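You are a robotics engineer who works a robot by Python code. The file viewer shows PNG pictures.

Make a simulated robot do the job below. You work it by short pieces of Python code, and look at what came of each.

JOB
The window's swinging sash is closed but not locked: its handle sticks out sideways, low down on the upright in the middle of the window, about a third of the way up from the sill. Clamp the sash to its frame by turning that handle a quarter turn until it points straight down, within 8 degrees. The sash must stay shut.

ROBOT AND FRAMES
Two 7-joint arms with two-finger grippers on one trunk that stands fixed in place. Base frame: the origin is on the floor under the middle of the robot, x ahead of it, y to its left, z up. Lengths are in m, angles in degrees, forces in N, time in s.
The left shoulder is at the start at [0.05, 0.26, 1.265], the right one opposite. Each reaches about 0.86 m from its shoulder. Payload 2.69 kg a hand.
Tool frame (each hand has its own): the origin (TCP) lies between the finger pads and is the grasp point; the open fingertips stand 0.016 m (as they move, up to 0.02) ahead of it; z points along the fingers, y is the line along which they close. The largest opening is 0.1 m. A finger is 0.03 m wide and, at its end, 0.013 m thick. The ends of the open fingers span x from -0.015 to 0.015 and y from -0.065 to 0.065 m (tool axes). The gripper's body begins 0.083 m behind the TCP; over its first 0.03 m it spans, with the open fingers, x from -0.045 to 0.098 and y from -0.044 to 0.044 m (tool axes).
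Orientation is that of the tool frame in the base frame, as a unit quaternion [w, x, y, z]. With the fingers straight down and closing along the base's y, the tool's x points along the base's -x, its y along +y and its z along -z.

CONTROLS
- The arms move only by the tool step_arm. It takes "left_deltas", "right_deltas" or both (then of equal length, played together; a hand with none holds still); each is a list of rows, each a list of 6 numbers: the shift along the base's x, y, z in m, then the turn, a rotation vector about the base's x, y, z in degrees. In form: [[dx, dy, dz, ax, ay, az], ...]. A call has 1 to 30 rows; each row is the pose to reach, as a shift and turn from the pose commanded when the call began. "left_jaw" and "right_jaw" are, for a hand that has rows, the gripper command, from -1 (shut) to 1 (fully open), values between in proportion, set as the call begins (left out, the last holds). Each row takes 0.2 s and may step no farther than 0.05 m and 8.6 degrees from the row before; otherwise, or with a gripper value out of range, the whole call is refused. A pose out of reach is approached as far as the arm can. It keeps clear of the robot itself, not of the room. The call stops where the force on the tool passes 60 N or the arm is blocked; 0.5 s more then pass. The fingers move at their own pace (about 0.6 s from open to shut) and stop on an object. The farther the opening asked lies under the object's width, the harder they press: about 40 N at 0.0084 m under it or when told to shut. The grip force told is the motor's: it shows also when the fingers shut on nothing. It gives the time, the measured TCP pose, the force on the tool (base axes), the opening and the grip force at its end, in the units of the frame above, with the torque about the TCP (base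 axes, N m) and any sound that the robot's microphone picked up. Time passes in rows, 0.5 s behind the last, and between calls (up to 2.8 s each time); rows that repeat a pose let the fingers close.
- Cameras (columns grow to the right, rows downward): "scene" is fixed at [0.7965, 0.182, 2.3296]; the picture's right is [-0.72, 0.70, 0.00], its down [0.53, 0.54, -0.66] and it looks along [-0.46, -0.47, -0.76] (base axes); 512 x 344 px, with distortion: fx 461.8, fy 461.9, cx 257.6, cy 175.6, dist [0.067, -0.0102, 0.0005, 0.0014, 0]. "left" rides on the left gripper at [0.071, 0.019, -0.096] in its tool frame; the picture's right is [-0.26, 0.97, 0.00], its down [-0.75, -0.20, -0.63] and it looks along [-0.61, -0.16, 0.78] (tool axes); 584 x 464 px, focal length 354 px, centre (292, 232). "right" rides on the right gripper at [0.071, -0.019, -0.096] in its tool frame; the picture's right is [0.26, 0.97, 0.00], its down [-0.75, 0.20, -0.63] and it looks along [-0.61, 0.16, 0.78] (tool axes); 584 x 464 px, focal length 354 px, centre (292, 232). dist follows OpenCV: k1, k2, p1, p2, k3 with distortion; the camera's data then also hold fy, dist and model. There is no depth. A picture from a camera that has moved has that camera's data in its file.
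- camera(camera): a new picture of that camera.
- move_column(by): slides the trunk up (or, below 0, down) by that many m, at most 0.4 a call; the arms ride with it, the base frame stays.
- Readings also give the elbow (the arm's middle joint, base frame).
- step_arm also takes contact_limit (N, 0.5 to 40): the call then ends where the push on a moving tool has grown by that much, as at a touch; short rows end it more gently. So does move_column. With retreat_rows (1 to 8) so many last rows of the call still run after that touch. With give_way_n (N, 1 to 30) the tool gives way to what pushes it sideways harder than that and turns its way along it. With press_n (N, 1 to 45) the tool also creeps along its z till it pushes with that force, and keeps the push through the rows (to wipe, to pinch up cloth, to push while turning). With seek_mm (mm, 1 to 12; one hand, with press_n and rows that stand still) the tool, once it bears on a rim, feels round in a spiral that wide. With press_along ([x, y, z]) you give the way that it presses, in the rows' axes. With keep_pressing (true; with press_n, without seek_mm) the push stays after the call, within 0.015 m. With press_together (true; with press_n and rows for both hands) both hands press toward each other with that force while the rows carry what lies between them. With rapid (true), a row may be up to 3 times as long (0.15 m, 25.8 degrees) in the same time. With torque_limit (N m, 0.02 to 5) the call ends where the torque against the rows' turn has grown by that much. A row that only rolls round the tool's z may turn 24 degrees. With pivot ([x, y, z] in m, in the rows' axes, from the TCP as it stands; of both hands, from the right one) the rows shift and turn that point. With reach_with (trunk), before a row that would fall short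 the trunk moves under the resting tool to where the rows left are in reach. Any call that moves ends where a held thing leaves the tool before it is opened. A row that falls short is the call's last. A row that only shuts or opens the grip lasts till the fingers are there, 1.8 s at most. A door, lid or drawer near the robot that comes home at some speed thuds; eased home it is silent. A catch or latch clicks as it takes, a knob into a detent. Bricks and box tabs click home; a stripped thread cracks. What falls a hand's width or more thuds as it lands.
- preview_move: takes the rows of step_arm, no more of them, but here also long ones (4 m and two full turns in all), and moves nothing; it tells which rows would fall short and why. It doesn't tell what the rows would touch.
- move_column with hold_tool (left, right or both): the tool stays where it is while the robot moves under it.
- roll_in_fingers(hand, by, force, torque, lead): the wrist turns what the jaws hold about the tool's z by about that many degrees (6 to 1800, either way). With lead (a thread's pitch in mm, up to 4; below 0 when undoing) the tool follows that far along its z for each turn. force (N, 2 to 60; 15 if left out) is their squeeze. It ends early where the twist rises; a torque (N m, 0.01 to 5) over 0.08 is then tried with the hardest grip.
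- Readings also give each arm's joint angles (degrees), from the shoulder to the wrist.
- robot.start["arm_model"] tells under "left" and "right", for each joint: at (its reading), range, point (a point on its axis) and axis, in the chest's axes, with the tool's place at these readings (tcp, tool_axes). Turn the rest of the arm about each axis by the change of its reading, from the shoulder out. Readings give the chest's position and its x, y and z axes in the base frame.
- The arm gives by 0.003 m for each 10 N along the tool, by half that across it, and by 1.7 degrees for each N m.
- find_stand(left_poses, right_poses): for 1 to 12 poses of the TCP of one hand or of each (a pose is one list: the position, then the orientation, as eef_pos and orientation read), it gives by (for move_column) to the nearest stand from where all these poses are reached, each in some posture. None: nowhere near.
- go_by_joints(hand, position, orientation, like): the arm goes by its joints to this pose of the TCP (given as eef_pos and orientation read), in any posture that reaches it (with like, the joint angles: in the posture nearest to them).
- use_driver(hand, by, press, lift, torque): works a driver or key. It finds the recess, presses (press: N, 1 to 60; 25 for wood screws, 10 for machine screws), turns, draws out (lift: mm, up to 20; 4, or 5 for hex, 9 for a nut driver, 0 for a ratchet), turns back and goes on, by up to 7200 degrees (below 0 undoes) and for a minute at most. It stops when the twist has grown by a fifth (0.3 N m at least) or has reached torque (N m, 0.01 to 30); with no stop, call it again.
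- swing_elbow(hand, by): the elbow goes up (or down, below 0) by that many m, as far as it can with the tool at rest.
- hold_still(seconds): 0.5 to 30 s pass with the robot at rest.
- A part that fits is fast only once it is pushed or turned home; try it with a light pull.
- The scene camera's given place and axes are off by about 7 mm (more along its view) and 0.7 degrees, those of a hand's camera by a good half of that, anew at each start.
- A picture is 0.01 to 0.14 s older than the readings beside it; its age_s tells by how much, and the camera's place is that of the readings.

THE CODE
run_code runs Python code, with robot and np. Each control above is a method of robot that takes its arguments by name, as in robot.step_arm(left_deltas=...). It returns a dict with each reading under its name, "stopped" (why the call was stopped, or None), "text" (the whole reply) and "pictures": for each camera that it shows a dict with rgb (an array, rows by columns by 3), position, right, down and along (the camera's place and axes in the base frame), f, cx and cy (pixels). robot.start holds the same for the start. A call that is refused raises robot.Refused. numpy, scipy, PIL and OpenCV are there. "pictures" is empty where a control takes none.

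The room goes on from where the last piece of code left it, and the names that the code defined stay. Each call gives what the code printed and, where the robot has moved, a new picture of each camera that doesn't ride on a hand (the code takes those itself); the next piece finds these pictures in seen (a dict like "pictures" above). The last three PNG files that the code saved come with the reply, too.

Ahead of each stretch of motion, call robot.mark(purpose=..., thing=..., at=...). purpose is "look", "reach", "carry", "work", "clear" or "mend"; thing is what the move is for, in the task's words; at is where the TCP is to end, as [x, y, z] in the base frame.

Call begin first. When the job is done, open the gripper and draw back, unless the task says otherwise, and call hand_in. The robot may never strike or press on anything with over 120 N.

Request:
begin()

```text
The code runs in /workdir/runs/start0.
time: 0.0
left_eef_pos: [0.304, -0.0432, 1.4865]
left_orientation: [0.0, 0.001, 1.0, 0.001]
left_wrist_force: [-0.6, 0.3, 0.1]
left_torque: [-0.01, 0.01, 0.0]
left_opening: 0.0998
left_gripper_force: 0.0
left_joint angles: [146.7, -1.7, -85.9, 60.4, -37.3, 115.2, -103.1]
left_elbow: [0.2288, 0.2292, 1.5411]
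right_eef_pos: [0.255, -0.2774, 1.4864]
right_orientation: [0.0, -0.001, 1.0, 0.0]
right_wrist_force: [-0.4, 1.0, -0.7]
right_torque: [0.02, -0.01, 0.02]
right_opening: 0.1001
right_gripper_force: 0.2
right_joint angles: [8.0, 144.0, 39.8, 93.7, -23.4, 115.2, -142.2]
right_elbow: [0.0248, -0.4424, 1.5388]
trunk travel left (down, up): [-0.323, 0.0]
chest position: [0.0002, 0.001, 1.2644]
chest axes: [[1.0, 0.0, 0.0], [0.0, 1.0, 0.0], [0.0, 0.0, 1.0]]
at 0 s; pictures: scene
```

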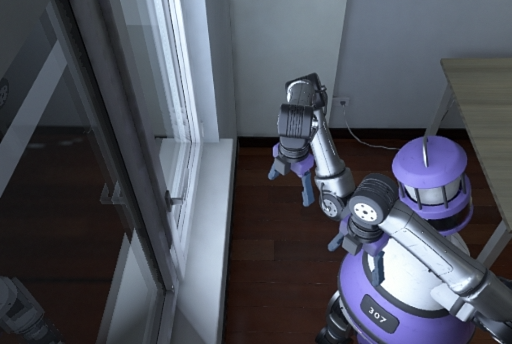

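```python
from PIL import Image
import cv2
print(robot.start.keys())
print(robot.start['arm_model'])
def save(p,name,s=1):
    im=Image.fromarray(p['rgb'].astype('uint8'))
    if s!=1: im=im.resize((int(im.width*s),int(im.height*s)),Image.LANCZOS)
    im.save(name)
P={}
for c in ['scene','left','right']:
    r=robot.camera(camera=c)
    P[c]=r['pictures'][c]
    print(c,{k:v for k,v in P[c].items() if k!='rgb'})
save(P['scene'],'scene.png',2.5);save(P['left'],'left.png',1.5);save(P['right'],'right.png',1.5)
```

```text
dict_keys(['stopped', 'text', 'time', 'left_eef_pos', 'left_orientation', 'left_wrist_force', 'left_torque', 'left_opening', 'left_gripper_force', 'left_joint angles', 'left_elbow', 'right_eef_pos', 'right_orientation', 'right_wrist_force', 'right_torque', 'right_opening', 'right_gripper_force', 'right_joint angles', 'right_elbow', 'trunk travel left (down, up)', 'chest position', 'chest axes', 'pictures', 'arm_model'])
{'left': {'at': [146.75, -1.73, -85.9, 60.37, -37.33, 115.16, -103.06], 'range': [[-66.0, 170.0], [-23.0, 147.0], [-147.0, 147.0], [2.0, 144.0], [-164.0, 164.0], [-115.0, 115.0], [-172.0, 172.0]], 'point': [[0.05, 0.1914, 0.0], [0.05, 0.26, 0.0], [0.1043, 0.257, 0.0828], [0.2294, 0.2301, 0.2761], [0.2606, 0.1492, 0.3341], [0.3051, -0.0426, 0.4267], [0.3051, -0.0427, 0.3717]], 'axis': [[0.0, -1.0, 0.0], [-0.8362, 0.0, 0.5484], [-0.5481, 0.0301, -0.8359], [0.8329, -0.0714, -0.5488], [-0.2047, 0.8815, -0.4255], [0.9741, 0.2262, 0.0001], [-0.0001, 0.0003, 1.0]], 'slides': [False, False, False, False, False, False, False], 'tcp': [0.3052, -0.0427, 0.2217], 'tool_axes': [[-1.0, -0.0003, -0.0001], [-0.0003, 1.0, -0.0003], [0.0001, -0.0003, -1.0]]}, 'right': {'at': [7.96, 143.97, 39.75, 93.74, -23.4, 115.16, -142.21], 'range': [[-66.0, 170.0], [-23.0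, 147.0], [-147.0, 147.0], [2.0, 144.0], [-164.0, 164.0], [-115.0, 115.0], [-172.0, 172.0]], 'point': [[0.05, -0.1914, 0.0], [0.05, -0.26, 0.0], [0.0389, -0.3182, 0.0793], [0.0272, -0.4438, 0.2739], [0.0991, -0.3981, 0.3341], [0.2547, -0.2774, 0.4267], [0.2547, -0.2774, 0.3717]], 'axis': [[0.0, -1.0, 0.0], [-0.9904, 0.0, -0.1386], [-0.112, -0.5883, 0.8009], [-0.696, 0.6217, 0.3593], [0.715, 0.5544, 0.4258], [-0.6127, 0.7903, -0.0001], [0.0006, 0.0004, -1.0]], 'slides': [False, False, False, False, False, False, False], 'tcp': [0.2548, -0.2774, 0.2217], 'tool_axes': [[-1.0, 0.0, -0.0006], [0.0, 1.0, 0.0004], [0.0006, 0.0004, -1.0]]}}
scene {'position': array([0.7965, 0.182 , 2.3296]), 'right': array([-0.7178,  0.6962,  0.    ]), 'down': array([ 0.5259,  0.5422, -0.6553]), 'along': array([-0.4562, -0.4704, -0.7554]), 'f': 461.8, 'cx': 257.6, 'cy': 175.6, 'fy': 461.9, 'dist': array([ 0.067 , -0.0102,  0.0005,  0.0014,  0.    ]), 'model': 'radial', 'age_s': 0.052}
left {'position': array([ 0.2339, -0.0235,  1.5822]), 'right': array([ 0.257 ,  0.9663, -0.    ]), 'down': array([ 0.7511, -0.1998,  0.6293]), 'along': array([ 0.608 , -0.1618, -0.7772]), 'f': 354.4, 'cx': 292.0, 'cy': 232.0, 'age_s': 0.036}
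right {'position': array([ 0.1832, -0.2965,  1.5816]), 'right': array([-2.573e-01,  9.664e-01, -6.000e-04]), 'down': array([0.7499, 0.2   , 0.6305]), 'along': array([ 0.6095,  0.1618, -0.7761]), 'f': 354.4, 'cx': 292.0, 'cy': 232.0, 'age_s': 0.035}
at 0 s; pictures: scene.png, left.png, right.png
```

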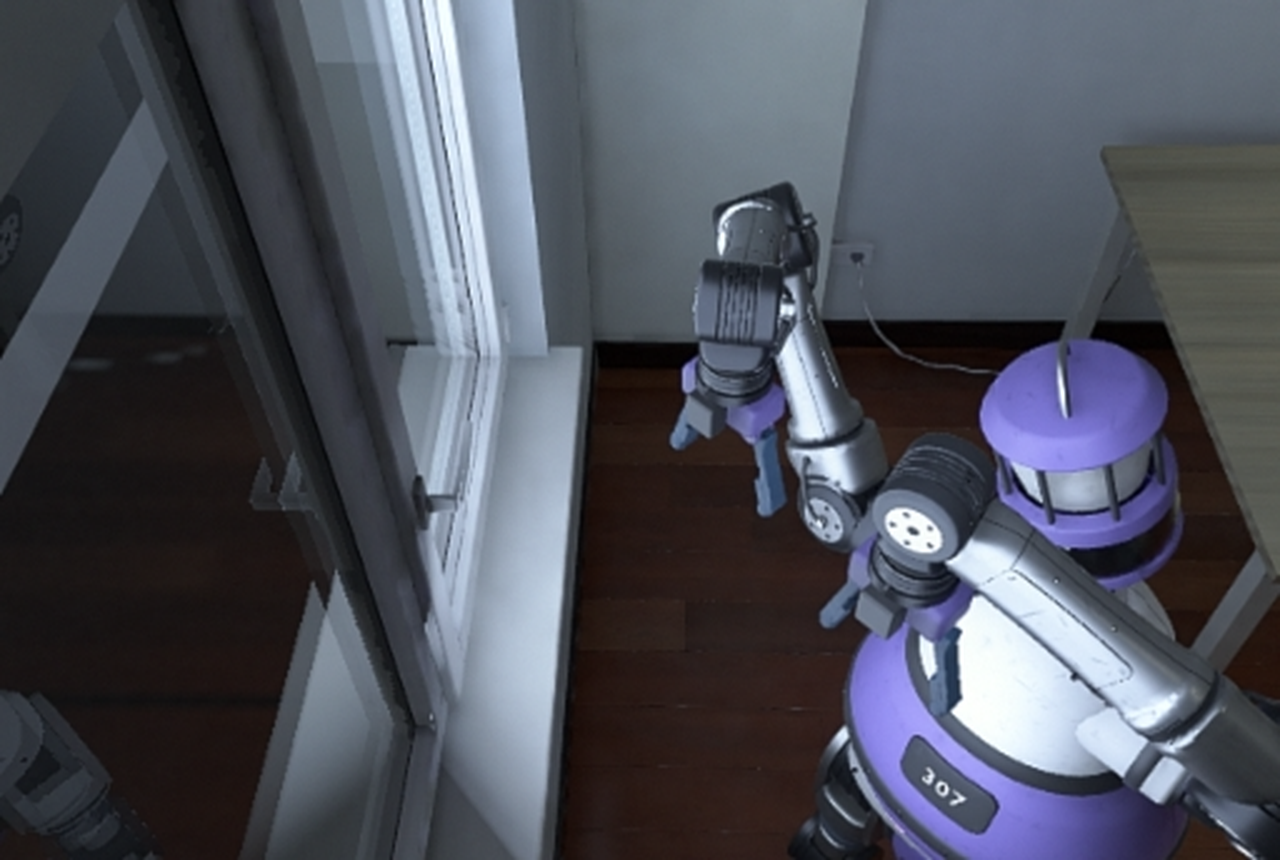

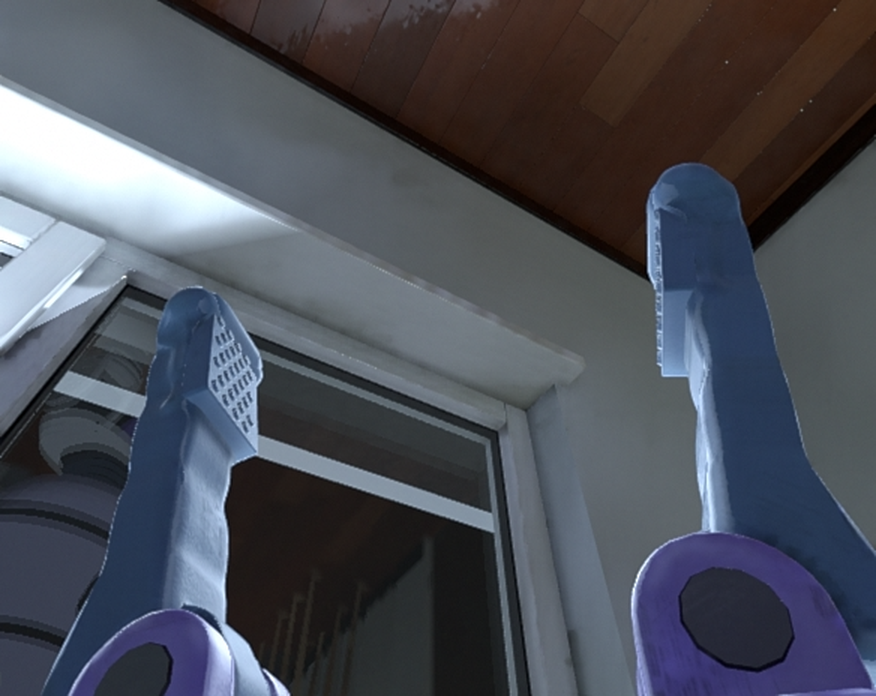

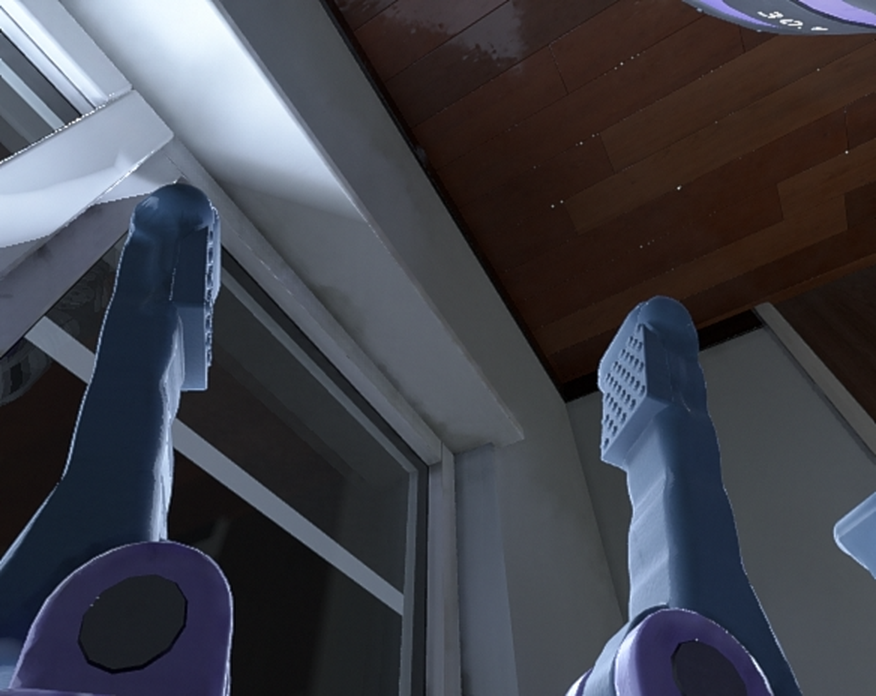

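```python
def crop(p,name,x0,y0,x1,y1,s,gam=1.0):
    a=(255*(p['rgb'][y0:y1,x0:x1].astype(float)/255)**gam).astype('uint8')
    Image.fromarray(a).resize((int((x1-x0)*s),int((y1-y0)*s)),Image.BICUBIC).save(name)
crop(P['scene'],'c1.png',140,160,210,230,14,0.7)
crop(P['scene'],'c2.png',130,120,260,330,5,0.7)
crop(P['right'],'c3.png',0,0,260,230,4,0.8)
```

```text
at 0 s; pictures: c1.png, c2.png, c3.png
```

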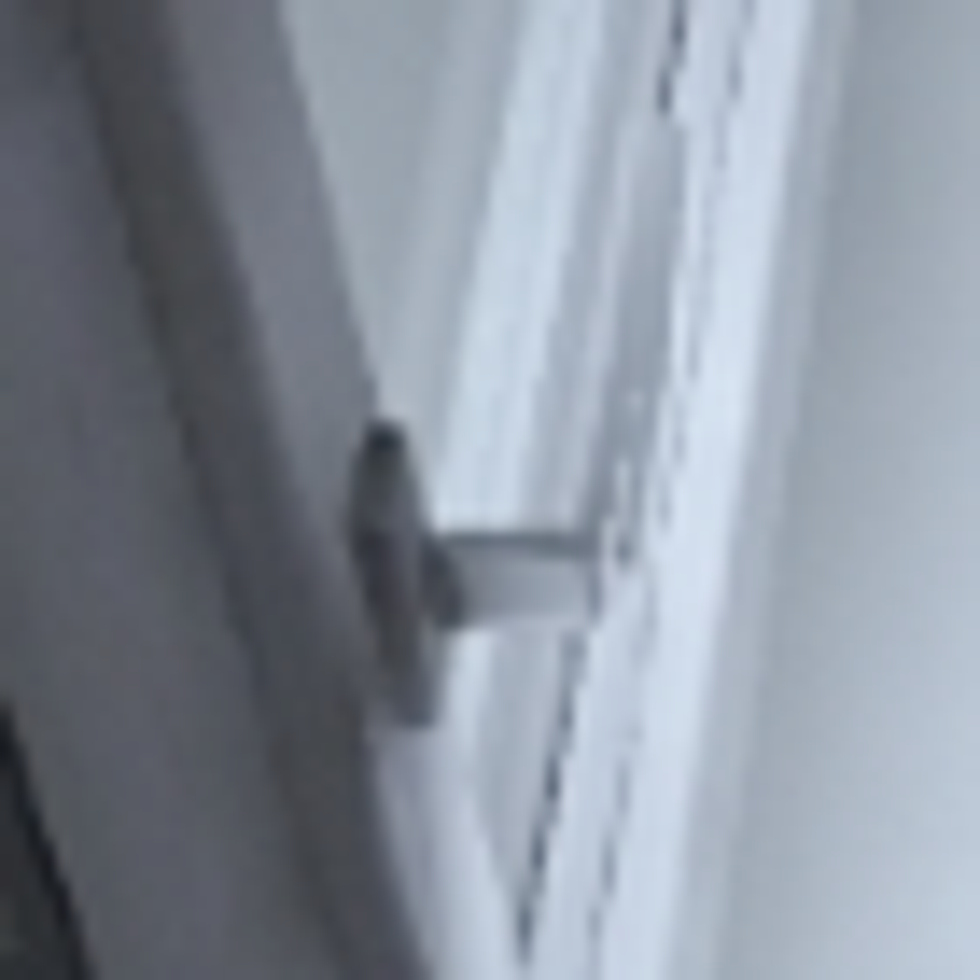

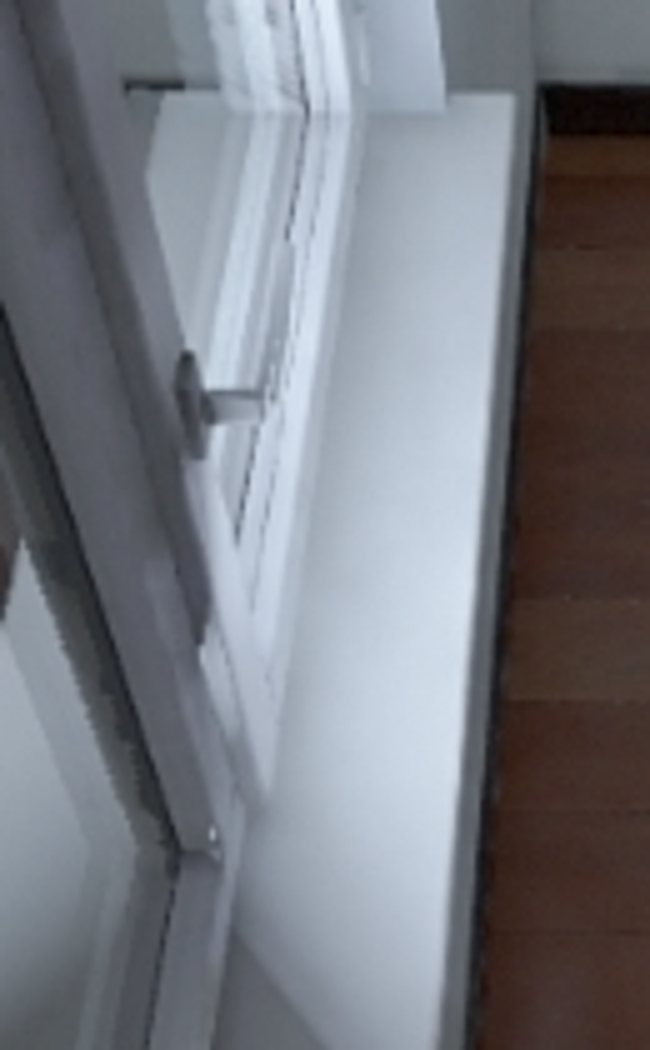

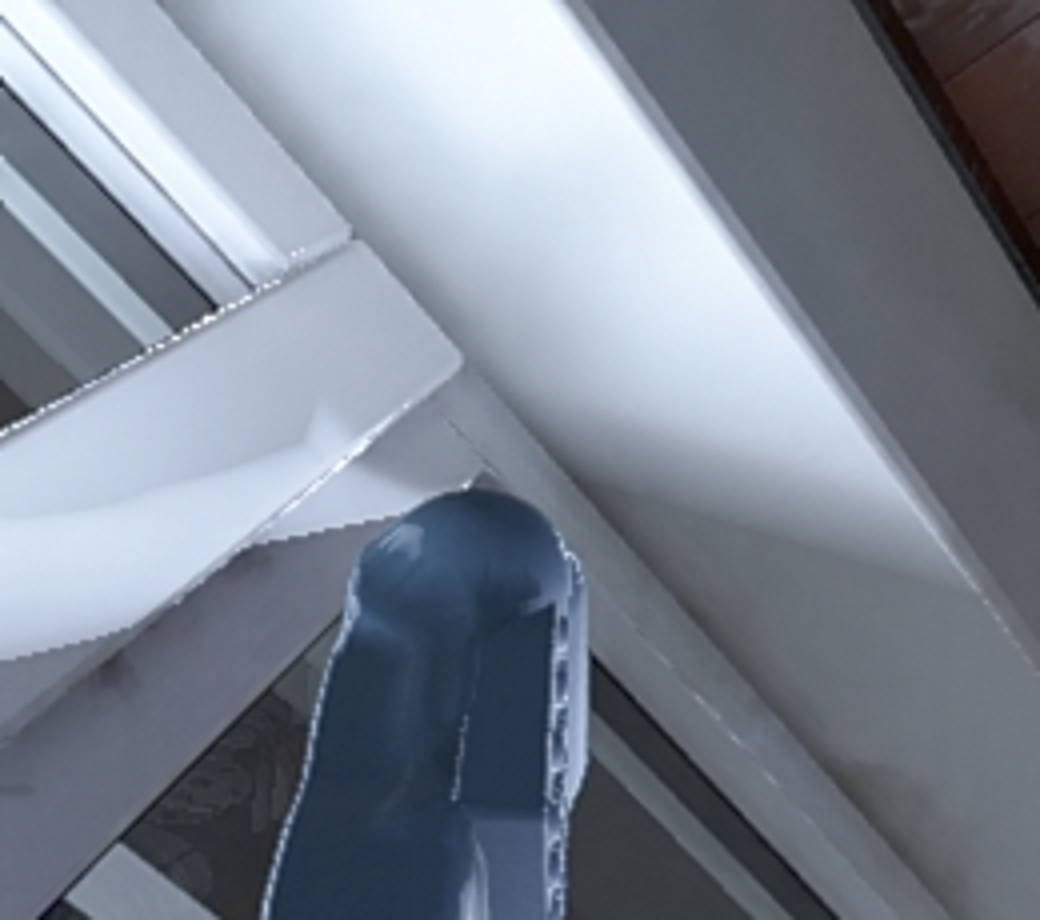

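```python
def ray(p,u,v):
    if 'dist' in p:
        K=np.array([[p['f'],0,p['cx']],[0,p.get('fy',p['f']),p['cy']],[0,0,1]])
        x,y=cv2.undistortPoints(np.array([[[u,v]]],float),K,np.array(p['dist']))[0,0]
    else: x,y=(u-p['cx'])/p['f'],(v-p['cy'])/p['f']
    d=np.array(p['along'])+x*np.array(p['right'])+y*np.array(p['down'])
    return np.array(p['position']),d/np.linalg.norm(d)
def tri(*rs):
    A=np.zeros((3,3));b=np.zeros(3)
    for o,d in rs:
        M=np.eye(3)-np.outer(d,d);A+=M;b+=M@o
    x=np.linalg.solve(A,b)
    return x,[round(float(np.linalg.norm(np.cross(x-o,d))),4) for o,d in rs]
def proj(p,X):
    d=np.array(X)-p['position'];z=d@p['along'];x=d@p['right']/z;y=d@p['down']/z
    if 'dist' in p:
        k1,k2,p1,p2,k3=p['dist'];r2=x*x+y*y;k=1+k1*r2+k2*r2*r2
        x,y=x*k+2*p1*x*y+p2*(r2+2*x*x),y*k+p1*(r2+2*y*y)+2*p2*x*y
    return np.array([p['cx']+p['f']*x,p['cy']+p['f']*y])
def onplane(r,p0,n):
    o,d=r;return o+d*((np.array(p0)-o)@n)/(d@n)
np.set_printoptions(precision=4,suppress=True)
S,L,Rr=P['scene'],P['left'],P['right']
a=tri(ray(Rr,115.5,90),ray(L,70,162),ray(S,182.4,281.6));print('sash corner',a)
print(tri(ray(Rr,115.5,90),ray(L,70,162)))
b=tri(ray(L,583/1.5,365/1.5),ray(Rr,523/1.5,438/1.5));print('sill corner',b)
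c=tri(ray(L,497/1.5,432/1.5),ray(Rr,428/1.5,466/1.5));print('glass corner',c)
print('floor corner',tri(ray(L,700/1.5,300/1.5),ray(Rr,565/1.5,402/1.5)))
Z=np.array([0,0,1.])
for zz in [b[0][2]]:
    print('sill edge scene',[onplane(ray(S,*uv),[0,0,zz],Z) for uv in [(232.6,139),(218,330)]])
    print('sill edge left',[onplane(ray(L,*(np.array(uv)/1.5)),[0,0,zz],Z) for uv in [(0,82),(300,230),(578,364)]])
    print('sill edge right',[onplane(ray(Rr,*(np.array(uv)/1.5)),[0,0,zz],Z) for uv in [(210,0),(365,220),(520,436)]])
print('skirt',[onplane(ray(L,*(np.array(uv)/1.5)),[0,0,0],Z) for uv in [(185,0),(645,263)]],[onplane(ray(Rr,*(np.array(uv)/1.5)),[0,0,0],Z) for uv in [(333,0),(562,383)]])
```

```text
sash corner (array([ 0.4539, -0.5413,  0.9325]), [0.008, 0.0077, 0.0126])
(array([ 0.4511, -0.544 ,  0.9403]), [0.0044, 0.0044])
sill corner (array([0.8848, 0.0621, 0.8936]), [0.0092, 0.0092])
glass corner (array([ 0.9604, -0.107 ,  0.9395]), [0.007, 0.007])
floor corner (array([1.4497, 0.5638, 0.1002]), [0.0258, 0.0258])
sill edge scene [array([-0.1404, -0.9428,  0.8936]), array([ 0.4708, -0.3346,  0.8936])]
sill edge left [array([ 0.2468, -0.5645,  0.8936]), array([ 0.5152, -0.3001,  0.8936]), array([0.868 , 0.0552, 0.8936])]
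sill edge right [array([ 0.3157, -0.5185,  0.8936]), array([ 0.5275, -0.3106,  0.8936]), array([0.8938, 0.0558, 0.8936])]
skirt [array([ 0.2259, -0.6766,  0.    ]), array([1.2937, 0.4206, 0.    ])] [array([ 0.4086, -0.5094,  0.    ]), array([1.4723, 0.5654, 0.    ])]
at 0 s; pictures: none, as the robot has not moved
```

```python
t=np.array([1,1,0])/2**.5; n=np.array([-1,1,0])/2**.5
def W(p): p=np.array(p);return np.array([p@t,p@n,p[2]])
def B(w): return w[0]*t+w[1]*n+w[2]*Z
c0=a[0];print(W(c0))
for uv in [(115.5,90),(357/4,238/4),(0,108),(0,187)]:
    print(W(onplane(ray(Rr,*uv),c0,n)))
for nm,uv in dict(rosetop=(140+385/14,160+425/14),rosebot=(140+410/14,160+725/14),neck0=(140+430/14,160+580/14),neck1=(140+600/14,160+580/14),lev=(140+660/14,160+130/14)).items():
    r=ray(S,uv[0]-.5,uv[1]-.5)
    print(nm,[W(onplane(r,B([tt,0,0]),t)) for tt in (-0.085,-0.1,-0.2)],W(onplane(r,c0,n)))
crop(P['scene'],'c1.png',90,165,135,220,16,0.6)
```

```text
[-0.0618 -0.7037  0.9325]
[-0.0638 -0.7037  0.9481]
[-0.1202 -0.7037  0.9475]
[-0.122  -0.7037  1.1752]
[-0.0626 -0.7037  1.2634]
rosetop [array([-0.085 , -0.6883,  1.3716]), array([-0.1   , -0.6932,  1.3531]), array([-0.2   , -0.7259,  1.2298])] [-0.132  -0.7037  1.3136]
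rosebot [array([-0.085 , -0.6974,  1.2757]), array([-0.1   , -0.7025,  1.2553]), array([-0.2   , -0.7364,  1.1197])] [-0.1035 -0.7037  1.2506]
neck0 [array([-0.085 , -0.6866,  1.3235]), array([-0.1   , -0.6915,  1.3041]), array([-0.2   , -0.7239,  1.1746])] [-0.1376 -0.7037  1.2554]
neck1 [array([-0.085 , -0.6532,  1.3241]), array([-0.1   , -0.6574,  1.3047]), array([-0.2   , -0.6856,  1.1753])] [-0.2643 -0.7037  1.092 ]
lev [array([-0.085 , -0.6261,  1.4571]), array([-0.1   , -0.6297,  1.4402]), array([-0.2   , -0.6544,  1.3279])] [-0.4    -0.7037  1.1033]
at 0 s; pictures: c1.png
```

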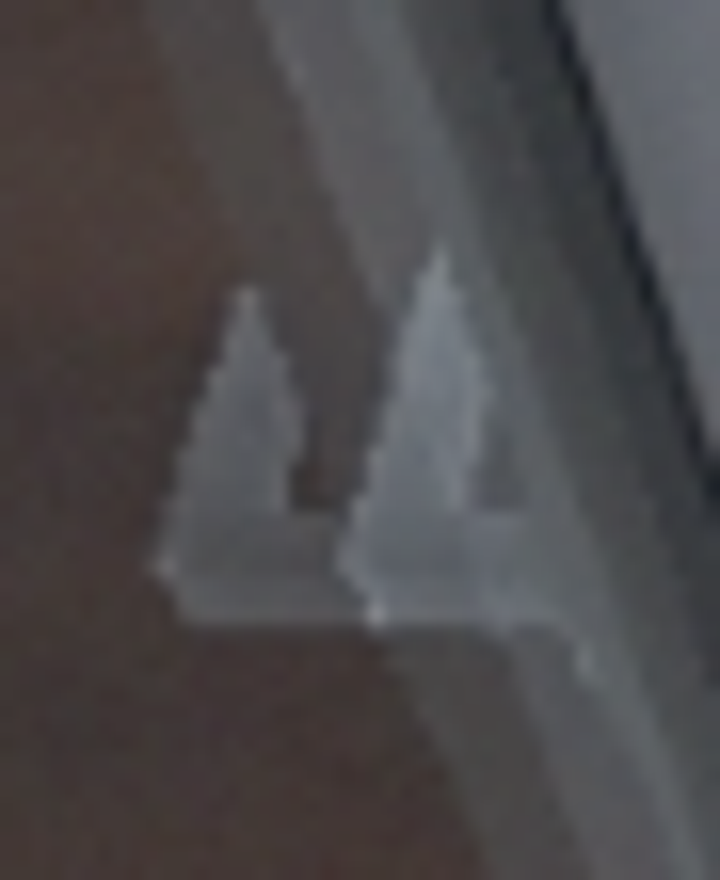

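```python
from scipy.spatial.transform import Rotation as Rot, Slerp
def q2R(q): return Rot.from_quat([q[1],q[2],q[3],q[0]])
def R2q(R): q=R.as_quat();return [q[3],q[0],q[1],q[2]]
def Rt(ang): # tool facing the window; ang=0: x along -t ; clockwise positive
    return Rot.from_rotvec(-n*np.radians(ang))*Rot.from_matrix(np.array([-t,-Z,-n]).T)
hub=np.array([-0.092,-0.652,1.31])
def pose(ang,r=0.06,back=0,off=0):
    w=hub+np.array([-r*np.cos(np.radians(ang)),back,-r*np.sin(np.radians(ang))])
    return B(w),Rt(ang+off)
p0=np.array(robot.start['right_eef_pos']);R0=q2R(robot.start['right_orientation'])
print(W(p0))
def row(p,R,p0,R0): return list(map(float,np.r_[p-p0,np.degrees((R*R0.inv()).as_rotvec())]))
for off in (0,180):
    ps=[pose(0,back=0.12,off=off),pose(0,back=0.06,off=off),pose(0,off=off),pose(45,off=off),pose(90,off=off),pose(90,back=0.1,off=off)]
    print(robot.find_stand(right_poses=[list(map(float,np.r_[p,R2q(R)])) for p,R in ps])['text'])
    print(robot.preview_move(right_deltas=[row(p,R,p0,R0) for p,R in ps])['text'])
```

```text
[-0.0158 -0.3765  1.4864]
by: -0.3
right hand would fall short: row 1, 2, 3, 4, 5, 6 (row 1: joint 4 at its end (1 is at the shoulder); short by 0.095 m and 35.0 degrees; the last pose is in reach with the trunk moved by -0.25 m; with reach_with the robot looks for a place from which the rows are in reach)
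by: -0.3
right hand would fall short: row 1, 2, 3, 4, 5, 6 (row 1: joint 4 at its end (1 is at the shoulder); short by 0.108 m and 59.0 degrees; the last pose is in reach with the trunk moved by -0.25 m; with reach_with the robot looks for a place from which the rows are in reach)
at 0 s; pictures: scene
```

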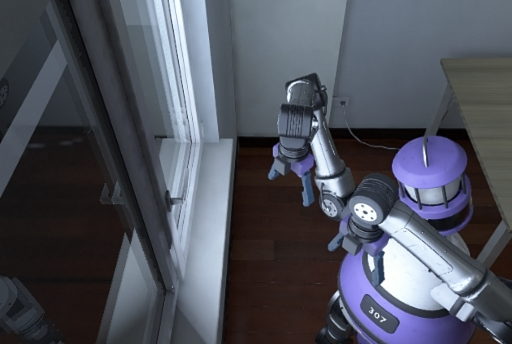

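```python
from scipy.optimize import least_squares
M=robot.start['arm_model']['right']
at=np.array(M['at']);rng=np.array(M['range']);PT=np.array(M['point']);AX=np.array(M['axis']);AX/=np.linalg.norm(AX,axis=1)[:,None]
def fk(q,dz=0):
    R=np.eye(3);p=np.zeros(3);pts=[]
    for i in range(7):
        pts.append(R@PT[i]+p)
        Ri=Rot.from_rotvec(AX[i]*np.radians(q[i]-at[i])).as_matrix()
        p=R@(PT[i]-Ri@PT[i])+p;R=R@Ri
    c=np.array([0,0.001,1.2644+dz])
    return R@np.array(M['tcp'])+p+c,Rot.from_matrix(R@np.array(M['tool_axes']).T),np.array(pts)+c
def ik(p,R,q0,dz,wq=1e-4):
    def f(q):
        a,b,_=fk(q,dz);return np.r_[(a-p)*10,(b*R.inv()).as_rotvec()*2,(q-q0)*wq]
    s=least_squares(f,np.clip(q0,rng[:,0]+1.01,rng[:,1]-1.01),bounds=(rng[:,0]+1,rng[:,1]-1))
    return s.x,np.linalg.norm(s.fun[:6])
rs=np.random.default_rng(0)
for dz in (-0.3,):
  for nm,(p,R) in dict(pre=pose(0,back=0.1),g=pose(0),e=pose(90),out=pose(90,back=0.08)).items():
    print(dz,nm);sols=[]
    for k in range(25):
        q,e=ik(p,R,at if k==0 else rs.uniform(rng[:,0],rng[:,1]),dz)
        if e<0.01 and all(np.abs(q-s).max()>25 for s in sols):
            sols.append(q);print(k,q.round(0),'elbowW',W(fk(q,dz)[2][3]).round(2))
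```

```text
-0.3 pre
2 [ 159.   72.  -83.  118. -134.  114.  131.] elbowW [-0.34 -0.46  1.08]
3 [ 120.  -22.   35.  118.  -68.  -87. -150.] elbowW [ 0.12 -0.32  1.14]
4 [  10.  110.   61.  118. -126.  106.  138.] elbowW [-0.37 -0.42  1.09]
6 [ -16.  108.   92.  118.   47. -113.  -48.] elbowW [-0.34 -0.46  1.08]
10 [ 159.   72.  -83.  118.   46. -114.  -49.] elbowW [-0.34 -0.46  1.08]
11 [ 46. 146.   4. 118.  79. -67. -25.] elbowW [-0.41 -0.22  1.17]
12 [  46.  146.    4.  118. -101.   67.  155.] elbowW [-0.41 -0.22  1.17]
15 [109.   0.  17. 118. 128. 109.  43.] elbowW [ 0.06 -0.44  1.09]
18 [  16.  111.   55.  118.   56. -104.  -40.] elbowW [-0.38 -0.41  1.09]
-0.3 g
3 [ -15.  104.   79.  108. -138.   95.  131.] elbowW [-0.35 -0.46  1.06]
4 [ 100.   60.  -18.  108. -163.  109.  106.] elbowW [-0.23 -0.53  1.01]
5 [ -60.  107.  132.  108.   32. -103.  -60.] elbowW [-0.3  -0.5   1.03]
6 [   9.  107.   51.  108. -133.   90.  136.] elbowW [-0.37 -0.44  1.08]
7 [ 36. 140.  -1. 108.  68. -59. -24.] elbowW [-0.39 -0.28  1.18]
8 [-10. 104.  74. 108.  43. -95. -48.] elbowW [-0.35 -0.46  1.06]
11 [ 96.  30.   8. 108. 163. 109.  73.] elbowW [-0.07 -0.53  1.01]
13 [127. -22.  57. 108. 116.  67.  27.] elbowW [ 0.1  -0.31  1.16]
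14 [ 119.   72.  -47.  108.   31. -103.  -60.] elbowW [-0.3  -0.5   1.03]
15 [ 100.   60.  -18.  108.   17. -109.  -74.] elbowW [-0.23 -0.54  1.01]
21 [ 169.   76. -106.  108.   43.  -95.  -49.] elbowW [-0.35 -0.46  1.06]
22 [  35.  146.   -5.  108. -109.   53.  158.] elbowW [-0.38 -0.25  1.2 ]
-0.3 e
0 [  20.  117.   23.  118. -131.   83. -112.] elbowW [-0.38 -0.4   1.12]
2 [150.  77. -96. 118.  37. -98.  52.] elbowW [-0.34 -0.48  1.05]
3 [ 96. -13.  33. 118. -49. -84. -45.] elbowW [ 0.12 -0.4   1.02]
4 [ 25. 124.  14. 118.  53. -77.  73.] elbowW [-0.38 -0.36  1.15]
6 [  82.   26.    7.  118.  -19. -109.  -10.] elbowW [-0.04 -0.53  0.94]
8 [ 98. -16.  36. 118. 129.  81. 132.] elbowW [ 0.13 -0.39  1.03]
9 [  84.   55.  -13.  118.    9. -111.   21.] elbowW [-0.2  -0.55  0.96]
12 [  28.  146.   -2.  118. -119.   58.  -94.] elbowW [-0.36 -0.27  1.21]
16 [  6. 108.  42. 118.  44. -91.  61.] elbowW [-0.36 -0.44  1.08]
19 [ -39.  103.   94.  118.   35. -100.   51.] elbowW [-0.33 -0.48  1.04]
21 [ 117.   75.  -58.  118.   30. -103.   45.] elbowW [-0.31 -0.5   1.02]
-0.3 out
0 [  26.  121.   27.  127. -122.   93. -109.] elbowW [-0.39 -0.37  1.13]
2 [ 94.  -6.  17. 127. 129. 103. 138.] elbowW [ 0.1  -0.43  1.  ]
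3 [  91.    4.   11.  127.  -44. -112.  -34.] elbowW [ 0.06 -0.47  0.99]
5 [ 169.   73. -108.  127. -134.  109. -121.] elbowW [-0.35 -0.46  1.08]
6 [ 37. 146.   5. 127.  69. -68.  83.] elbowW [-0.38 -0.24  1.2 ]
7 [   7.  110.   52.  127.   51. -104.   63.] elbowW [-0.36 -0.43  1.09]
8 [  37.  146.    5.  127. -111.   68.  -97.] elbowW [-0.38 -0.24  1.2 ]
13 [ -31.  107.   94.  127.   42. -113.   54.] elbowW [-0.33 -0.48  1.06]
14 [ 144.   73.  -80.  127.   41. -114.   53.] elbowW [-0.32 -0.48  1.06]
20 [100. -22.  27. 127. -61. -89. -51.] elbowW [ 0.15 -0.35  1.04]
at 0 s; pictures: none, as the robot has not moved
```

```python
for zt in (0.72,0.8):
    print('table',[W(onplane(ray(S,*uv),[0,0,zt],Z)) for uv in [(441,59),(511,230)]])
DZ=-0.3
ps=p0+[0,0,DZ]
pp,Rp=pose(0,back=0.10,off=180)
print('rot',np.degrees((Rp*R0.inv()).as_rotvec()),np.degrees((Rp*R0.inv()).magnitude()))
def ease(N,a=0.2):
    s=np.linspace(0,1,N+1)[1:];v=1/(1-a)
    return np.where(s<a,v*s*s/(2*a),np.where(s>1-a,1-v*(1-s)**2/(2*a),v*(s-a/2)))
def path(pa,Ra,pb,Rb,N):
    rv=(Rb*Ra.inv()).as_rotvec()
    return [(pa+(pb-pa)*s,Rot.from_rotvec(rv*s)*Ra) for s in ease(N)]
pa=path(ps,R0,pp,Rp,24)
full=pa+[pose(0,off=180),pose(30,off=180),pose(60,off=180),pose(90,off=180),pose(90,back=0.1,off=180)]
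q=at.copy()
for p,R in full:
    q,e=ik(p,R,q,DZ,1e-3);pts=fk(q,DZ)[2]
    print(q.round(0),round(e,3),'tcp',W(p).round(2),'elb',W(pts[3]).round(2),'wr',W(pts[5]).round(2))
print(robot.preview_move(right_deltas=[row(p,R,ps,R0) for p,R in full])['text'])
```

```text
table [array([-1.6156,  0.5929,  0.72  ]), array([-0.4247,  0.5889,  0.72  ])]
table [array([-1.5009,  0.5419,  0.8   ]), array([-0.3692,  0.538 ,  0.8   ])]
rot [  41.884  -100.8316 -100.9152] 148.6780554864586
[  10.  146.   36.   94.  -22.  114. -145.] 0.001 tcp [-0.02 -0.38  1.19] elb [-0.3  -0.32  1.24] wr [-0.02 -0.38  1.39]
[  11.  145.   35.   94.  -23.  113. -144.] 0.0 tcp [-0.02 -0.38  1.19] elb [-0.3  -0.32  1.24] wr [-0.03 -0.38  1.39]
[  13.  144.   34.   94.  -24.  112. -142.] 0.0 tcp [-0.02 -0.39  1.19] elb [-0.31 -0.32  1.24] wr [-0.04 -0.38  1.4 ]
[  15.  143.   33.   94.  -25.  110. -139.] 0.0 tcp [-0.03 -0.39  1.2 ] elb [-0.32 -0.31  1.23] wr [-0.06 -0.38  1.4 ]
[  19.  141.   31.   95.  -28.  107. -136.] 0.0 tcp [-0.03 -0.4   1.2 ] elb [-0.34 -0.31  1.22] wr [-0.08 -0.37  1.4 ]
[  22.  140.   30.   96.  -30.  104. -132.] 0.0 tcp [-0.04 -0.41  1.21] elb [-0.35 -0.3   1.21] wr [-0.1  -0.37  1.4 ]
[  26.  139.   28.   97.  -32.  101. -128.] 0.0 tcp [-0.05 -0.42  1.22] elb [-0.36 -0.3   1.2 ] wr [-0.12 -0.37  1.4 ]
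[  29.  138.   26.   98.  -35.   97. -124.] 0.0 tcp [-0.06 -0.43  1.22] elb [-0.38 -0.3   1.19] wr [-0.14 -0.36  1.4 ]
[  33.  137.   24.  100.  -38.   94. -119.] 0.0 tcp [-0.06 -0.44  1.23] elb [-0.39 -0.29  1.18] wr [-0.16 -0.36  1.39]
[  37.  136.   21.  101.  -42.   90. -115.] 0.0 tcp [-0.07 -0.45  1.24] elb [-0.4  -0.28  1.17] wr [-0.17 -0.35  1.39]
[  40.  136.   19.  103.  -45.   87. -110.] 0.0 tcp [-0.08 -0.46  1.24] elb [-0.41 -0.28  1.16] wr [-0.18 -0.35  1.38]
[  43.  136.   17.  105.  -49.   83. -104.] 0.0 tcp [-0.08 -0.46  1.25] elb [-0.41 -0.27  1.15] wr [-0.19 -0.34  1.37]
[ 46. 137.  14. 107. -53.  79. -99.] 0.0 tcp [-0.09 -0.47  1.25] elb [-0.42 -0.26  1.15] wr [-0.2  -0.34  1.36]
[ 48. 137.  12. 109. -57.  76. -93.] 0.0 tcp [-0.1  -0.48  1.26] elb [-0.42 -0.25  1.14] wr [-0.2  -0.33  1.36]
[ 50. 139.  10. 111. -61.  72. -86.] 0.001 tcp [-0.11 -0.49  1.27] elb [-0.43 -0.24  1.14] wr [-0.2  -0.33  1.35]
[ 52. 140.   7. 113. -66.  68. -79.] 0.001 tcp [-0.11 -0.5   1.27] elb [-0.43 -0.23  1.14] wr [-0.2  -0.33  1.34]
[ 53. 143.   5. 115. -71.  65. -70.] 0.001 tcp [-0.12 -0.51  1.28] elb [-0.43 -0.22  1.14] wr [-0.19 -0.33  1.33]
[ 53. 145.   3. 116. -76.  62. -61.] 0.001 tcp [-0.13 -0.52  1.29] elb [-0.42 -0.21  1.14] wr [-0.19 -0.33  1.32]
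[ 52. 146.   3. 117. -83.  61. -51.] 0.001 tcp [-0.13 -0.53  1.29] elb [-0.42 -0.21  1.15] wr [-0.18 -0.33  1.32]
[ 50. 146.   3. 118. -90.  62. -42.] 0.001 tcp [-0.14 -0.54  1.3 ] elb [-0.42 -0.21  1.15] wr [-0.17 -0.33  1.31]
[ 49. 146.   3. 118. -95.  64. -34.] 0.001 tcp [-0.15 -0.54  1.3 ] elb [-0.41 -0.21  1.16] wr [-0.16 -0.34  1.31]
[ 48. 146.   3. 118. -98.  65. -29.] 0.0 tcp [-0.15 -0.55  1.31] elb [-0.41 -0.21  1.16] wr [-0.16 -0.34  1.31]
[  47.  146.    4.  118. -100.   66.  -26.] 0.0 tcp [-0.15 -0.55  1.31] elb [-0.41 -0.22  1.17] wr [-0.15 -0.35  1.31]
[  46.  146.    4.  118. -101.   67.  -25.] 0.0 tcp [-0.15 -0.55  1.31] elb [-0.41 -0.22  1.17] wr [-0.15 -0.35  1.31]
[  36.  140.   -1.  108. -111.   59.  -24.] 0.001 tcp [-0.15 -0.65  1.31] elb [-0.39 -0.28  1.18] wr [-0.15 -0.45  1.31]
[  37.  133.    1.  114. -118.   66.    8.] 0.002 tcp [-0.14 -0.65  1.28] elb [-0.4  -0.31  1.15] wr [-0.14 -0.45  1.28]
[  34.  126.    6.  117. -124.   73.   40.] 0.002 tcp [-0.12 -0.65  1.26] elb [-0.4  -0.34  1.14] wr [-0.12 -0.45  1.26]
[  25.  124.   14.  118. -127.   78.   72.] 0.002 tcp [-0.09 -0.65  1.25] elb [-0.38 -0.37  1.14] wr [-0.09 -0.45  1.25]
[  33.  129.   21.  129. -115.   88.   75.] 0.001 tcp [-0.09 -0.55  1.25] elb [-0.4  -0.33  1.15] wr [-0.09 -0.35  1.25]
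right hand would fall short: row 27 (row 27: joint 6, 7 at its end (1 is at the shoulder); short by 0.016 m and 195.0 degrees; another posture of the arm reaches the last pose; with reach_with the robot looks for a place from which the rows are in reach)
at 0 s; pictures: scene
```

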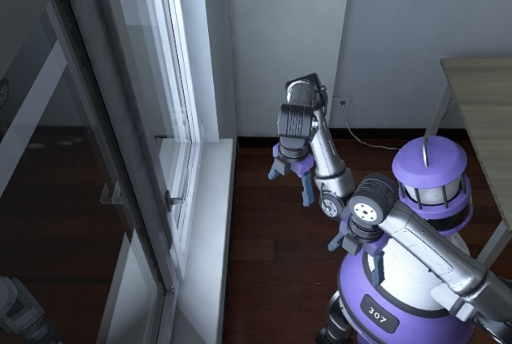

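```python
robot.mark(purpose="reach",thing="window handle",at=list(map(float,pp)))
r=robot.move_column(by=DZ);print(r['text'])
assert r['stopped'] is None
ps=np.array(r['right_eef_pos']);Rs=q2R(r['right_orientation'])
rows=[row(p,R,ps,Rs) for p,R in path(ps,Rs,pp,Rp,23)]
pv=robot.preview_move(right_deltas=rows)['text'];print(pv)
if 'would fall short' not in pv:
    r=robot.step_arm(right_deltas=rows,right_jaw=0.4);print(r['text'])
    H1=robot.camera(camera='right')['pictures']['right'];save(H1,'h1.png',2)
```

```text
time: 4.3
left_eef_pos: [0.3048, -0.0425, 1.1869]
left_orientation: [0.0, 0.001, 1.0, 0.001]
left_wrist_force: [0.1, 0.2, -0.2]
left_torque: [-0.02, 0.0, 0.06]
left_opening: 0.0998
left_gripper_force: 0.0
left_joint angles: [146.8, -1.8, -85.9, 60.2, -37.3, 115.2, -103.1]
left_elbow: [0.229, 0.2296, 1.2409]
right_eef_pos: [0.2547, -0.2771, 1.1863]
right_orientation: [0.0, -0.001, 1.0, 0.0]
right_wrist_force: [0.0, -0.2, -0.2]
right_torque: [0.02, -0.03, 0.0]
right_opening: 0.1001
right_gripper_force: 0.1
right_joint angles: [7.9, 143.9, 39.8, 93.8, -23.4, 115.1, -142.2]
right_elbow: [0.0273, -0.4445, 1.2393]
trunk travel left (down, up): [-0.023, 0.3]
chest position: [0.0007, 0.0008, 0.965]
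chest axes: [[1.0, 0.0, 0.0], [0.0, 1.0, 0.0], [0.0, 0.0, 1.0]]
every row is in reach
time: 9.3
left_eef_pos: [0.3049, -0.0425, 1.1864]
left_orientation: [0.0, 0.001, 1.0, 0.001]
left_wrist_force: [0.2, -0.1, 0.0]
left_torque: [-0.01, 0.03, 0.01]
left_opening: 0.0998
left_gripper_force: 0.0
left_joint angles: [146.8, -1.8, -85.9, 60.1, -37.3, 115.3, -103.1]
left_elbow: [0.2295, 0.2288, 1.2411]
right_eef_pos: [0.2827, -0.4979, 1.3099]
right_orientation: [0.652, 0.656, 0.269, 0.271]
right_wrist_force: [-0.3, 0.0, 0.4]
right_torque: [-0.01, 0.01, 0.03]
right_opening: 0.0698
right_gripper_force: 0.0
right_joint angles: [43.0, 131.7, 15.3, 117.9, -108.4, 81.5, -28.9]
right_elbow: [-0.0899, -0.5034, 1.1422]
right joints allow a turn about the tool's z of: [210.0, -140.0]
trunk travel left (down, up): [-0.023, 0.3]
chest position: [0.0006, 0.0004, 0.9648]
chest axes: [[1.0, 0.0, 0.0], [0.0, 1.0, 0.0], [0.0, 0.0, 1.0]]
at 9 s; pictures: scene, h1.png
```

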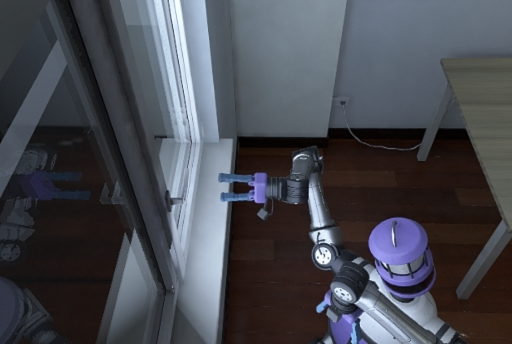

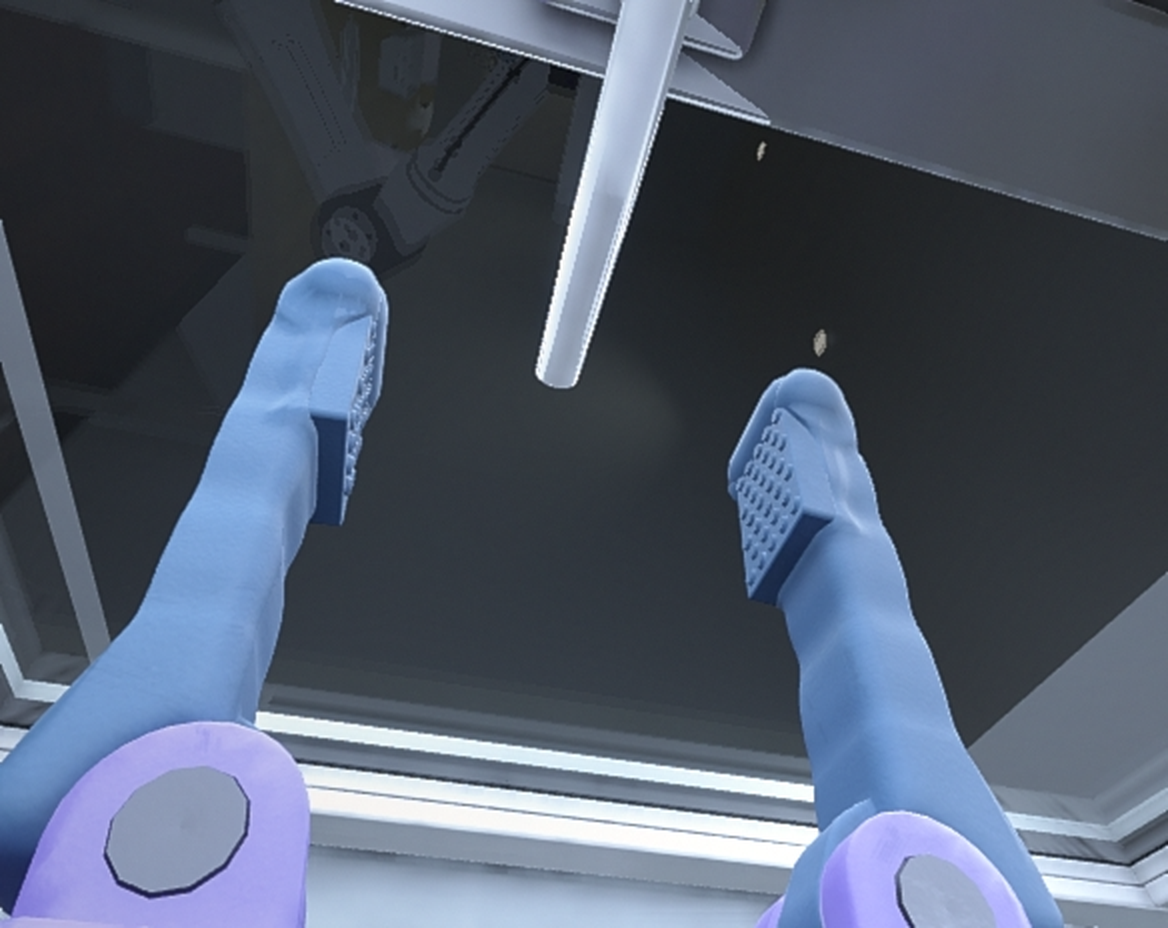

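```python
S1=seen['scene']
print(W(H1['position']))
for nm,uv in dict(tip=(556,386),tipL=(536,374),tipR=(578,380),topL=(622,0),topR=(698,0)).items():
    print(nm,[W(onplane(ray(H1,uv[0]/2,uv[1]/2),B([0,nn,0]),n)) for nn in (-0.645,-0.655)])
for nm,uv in dict(in0=(340,2),in1=(770,125),in2=(1166,239),out=(1150,4),rosec=(742,58),rosee=(550,3),rosetop=(765,2)).items():
    print(nm,[W(onplane(ray(H1,uv[0]/2,uv[1]/2),B([0,nn,0]),n)) for nn in (-0.69,-0.70,-0.71)])
crop(S1,'c1.png',155,155,285,230,9,0.8)
crop(H1,'c2.png',250,0,584,130,4,0.7)
for w in [(-0.152,-0.568,1.31+0.041),(-0.152,-0.568,1.31-0.041)]:
    print((proj(S1,B(w))+.5-[155,155])*9)
```

```text
[-0.0809 -0.4566  1.2924]
tip [array([-0.2008, -0.645 ,  1.3139]), array([-0.2072, -0.655 ,  1.315 ])]
tipL [array([-0.1981, -0.645 ,  1.3068]), array([-0.2043, -0.655 ,  1.3076])]
tipR [array([-0.1969, -0.645 ,  1.32  ]), array([-0.203 , -0.655 ,  1.3215])]
topL [array([-0.0977, -0.645 ,  1.3049]), array([-0.0986, -0.655 ,  1.3056])]
topR [array([-0.0934, -0.645 ,  1.3214]), array([-0.0941, -0.655 ,  1.3229])]
in0 [array([-0.1218, -0.69  ,  1.2323]), array([-0.1236, -0.7   ,  1.2298]), array([-0.1253, -0.71  ,  1.2272])]
in1 [array([-0.1211, -0.69  ,  1.3608]), array([-0.1228, -0.7   ,  1.3637]), array([-0.1245, -0.71  ,  1.3666])]
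in2 [array([-0.1205, -0.69  ,  1.5042]), array([-0.1222, -0.7   ,  1.5133]), array([-0.1239, -0.71  ,  1.5224])]
out [array([-0.0658, -0.69  ,  1.4498]), array([-0.0651, -0.7   ,  1.4566]), array([-0.0645, -0.71  ,  1.4633])]
rosec [array([-0.1065, -0.69  ,  1.3455]), array([-0.1076, -0.7   ,  1.3478]), array([-0.1087, -0.71  ,  1.3501])]
rosee [array([-0.1074, -0.69  ,  1.2888]), array([-0.1085, -0.7   ,  1.2886]), array([-0.1096, -0.71  ,  1.2885])]
rosetop [array([-0.0922, -0.69  ,  1.3464]), array([-0.0926, -0.7   ,  1.3487]), array([-0.0931, -0.71  ,  1.3511])]
[540.4078 197.5373]
[558.0815 362.0298]
at 9 s; pictures: c1.png, c2.png
```

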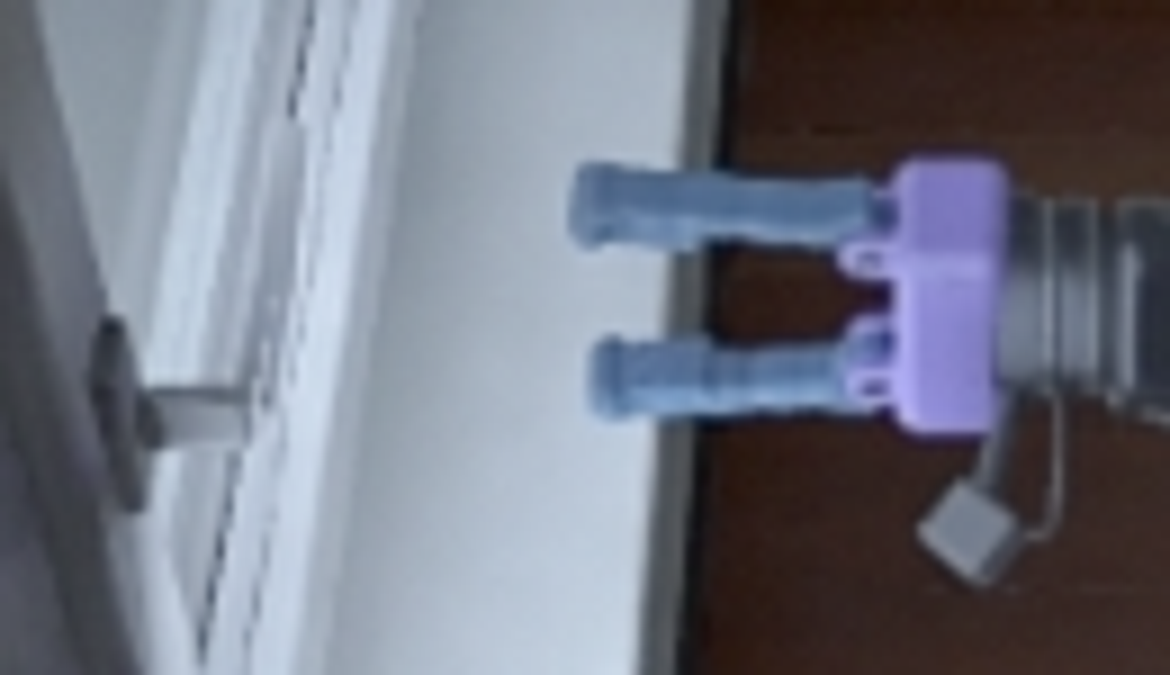

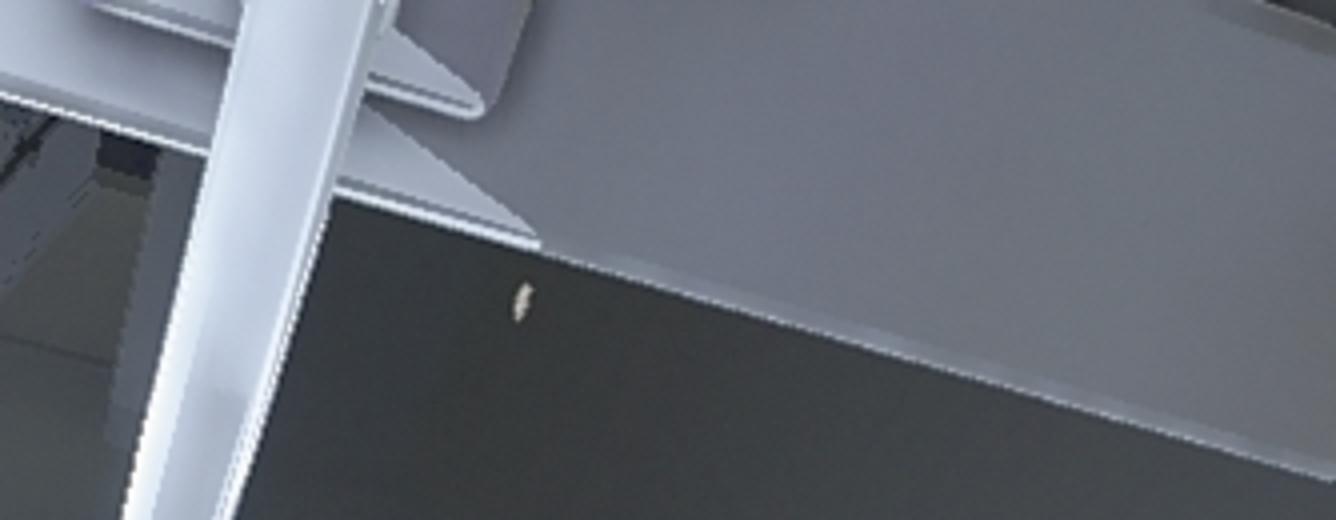

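```python
hub=np.array([-0.094,-0.658,1.314])
cp,cR=pp,Rp
p2,R2=pose(0,r=0.062,back=0.045,off=180)
robot.mark(purpose="reach",thing="window handle",at=list(map(float,pose(0,r=0.062)[0])))
r=robot.step_arm(right_deltas=[row(p,R,cp,cR) for p,R in path(cp,cR,p2,R2,4)]);print(r['text'])
cp,cR=p2,R2
H2=robot.camera(camera='right')['pictures']['right'];save(H2,'h2.png',2)
print(W(r['right_eef_pos']),W(H2['position']))
```

```text
time: 10.6
left_eef_pos: [0.3048, -0.0424, 1.1864]
left_orientation: [0.0, 0.001, 1.0, 0.001]
left_wrist_force: [0.3, -0.3, -1.4]
left_torque: [0.0, -0.03, -0.01]
left_opening: 0.0998
left_gripper_force: 0.1
left_joint angles: [146.8, -1.8, -85.9, 60.1, -37.3, 115.3, -103.1]
left_elbow: [0.2295, 0.2288, 1.2411]
right_eef_pos: [0.324, -0.5435, 1.3137]
right_orientation: [0.652, 0.655, 0.27, 0.27]
right_wrist_force: [-0.7, 0.0, 0.0]
right_torque: [-0.01, 0.01, -0.01]
right_opening: 0.0698
right_gripper_force: 0.0
right_joint angles: [38.1, 128.6, 11.8, 111.5, -114.4, 75.4, -30.8]
right_elbow: [-0.0653, -0.5156, 1.1405]
right joints allow a turn about the tool's z of: [210.0, -140.0]
trunk travel left (down, up): [-0.023, 0.3]
chest position: [0.0006, 0.0004, 0.9648]
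chest axes: [[1.0, 0.0, 0.0001], [0.0, 1.0, -0.0001], [-0.0001, 0.0001, 1.0]]
[-0.1552 -0.6134  1.3137] [-0.085  -0.5173  1.2959]
at 11 s; pictures: scene, h2.png
```

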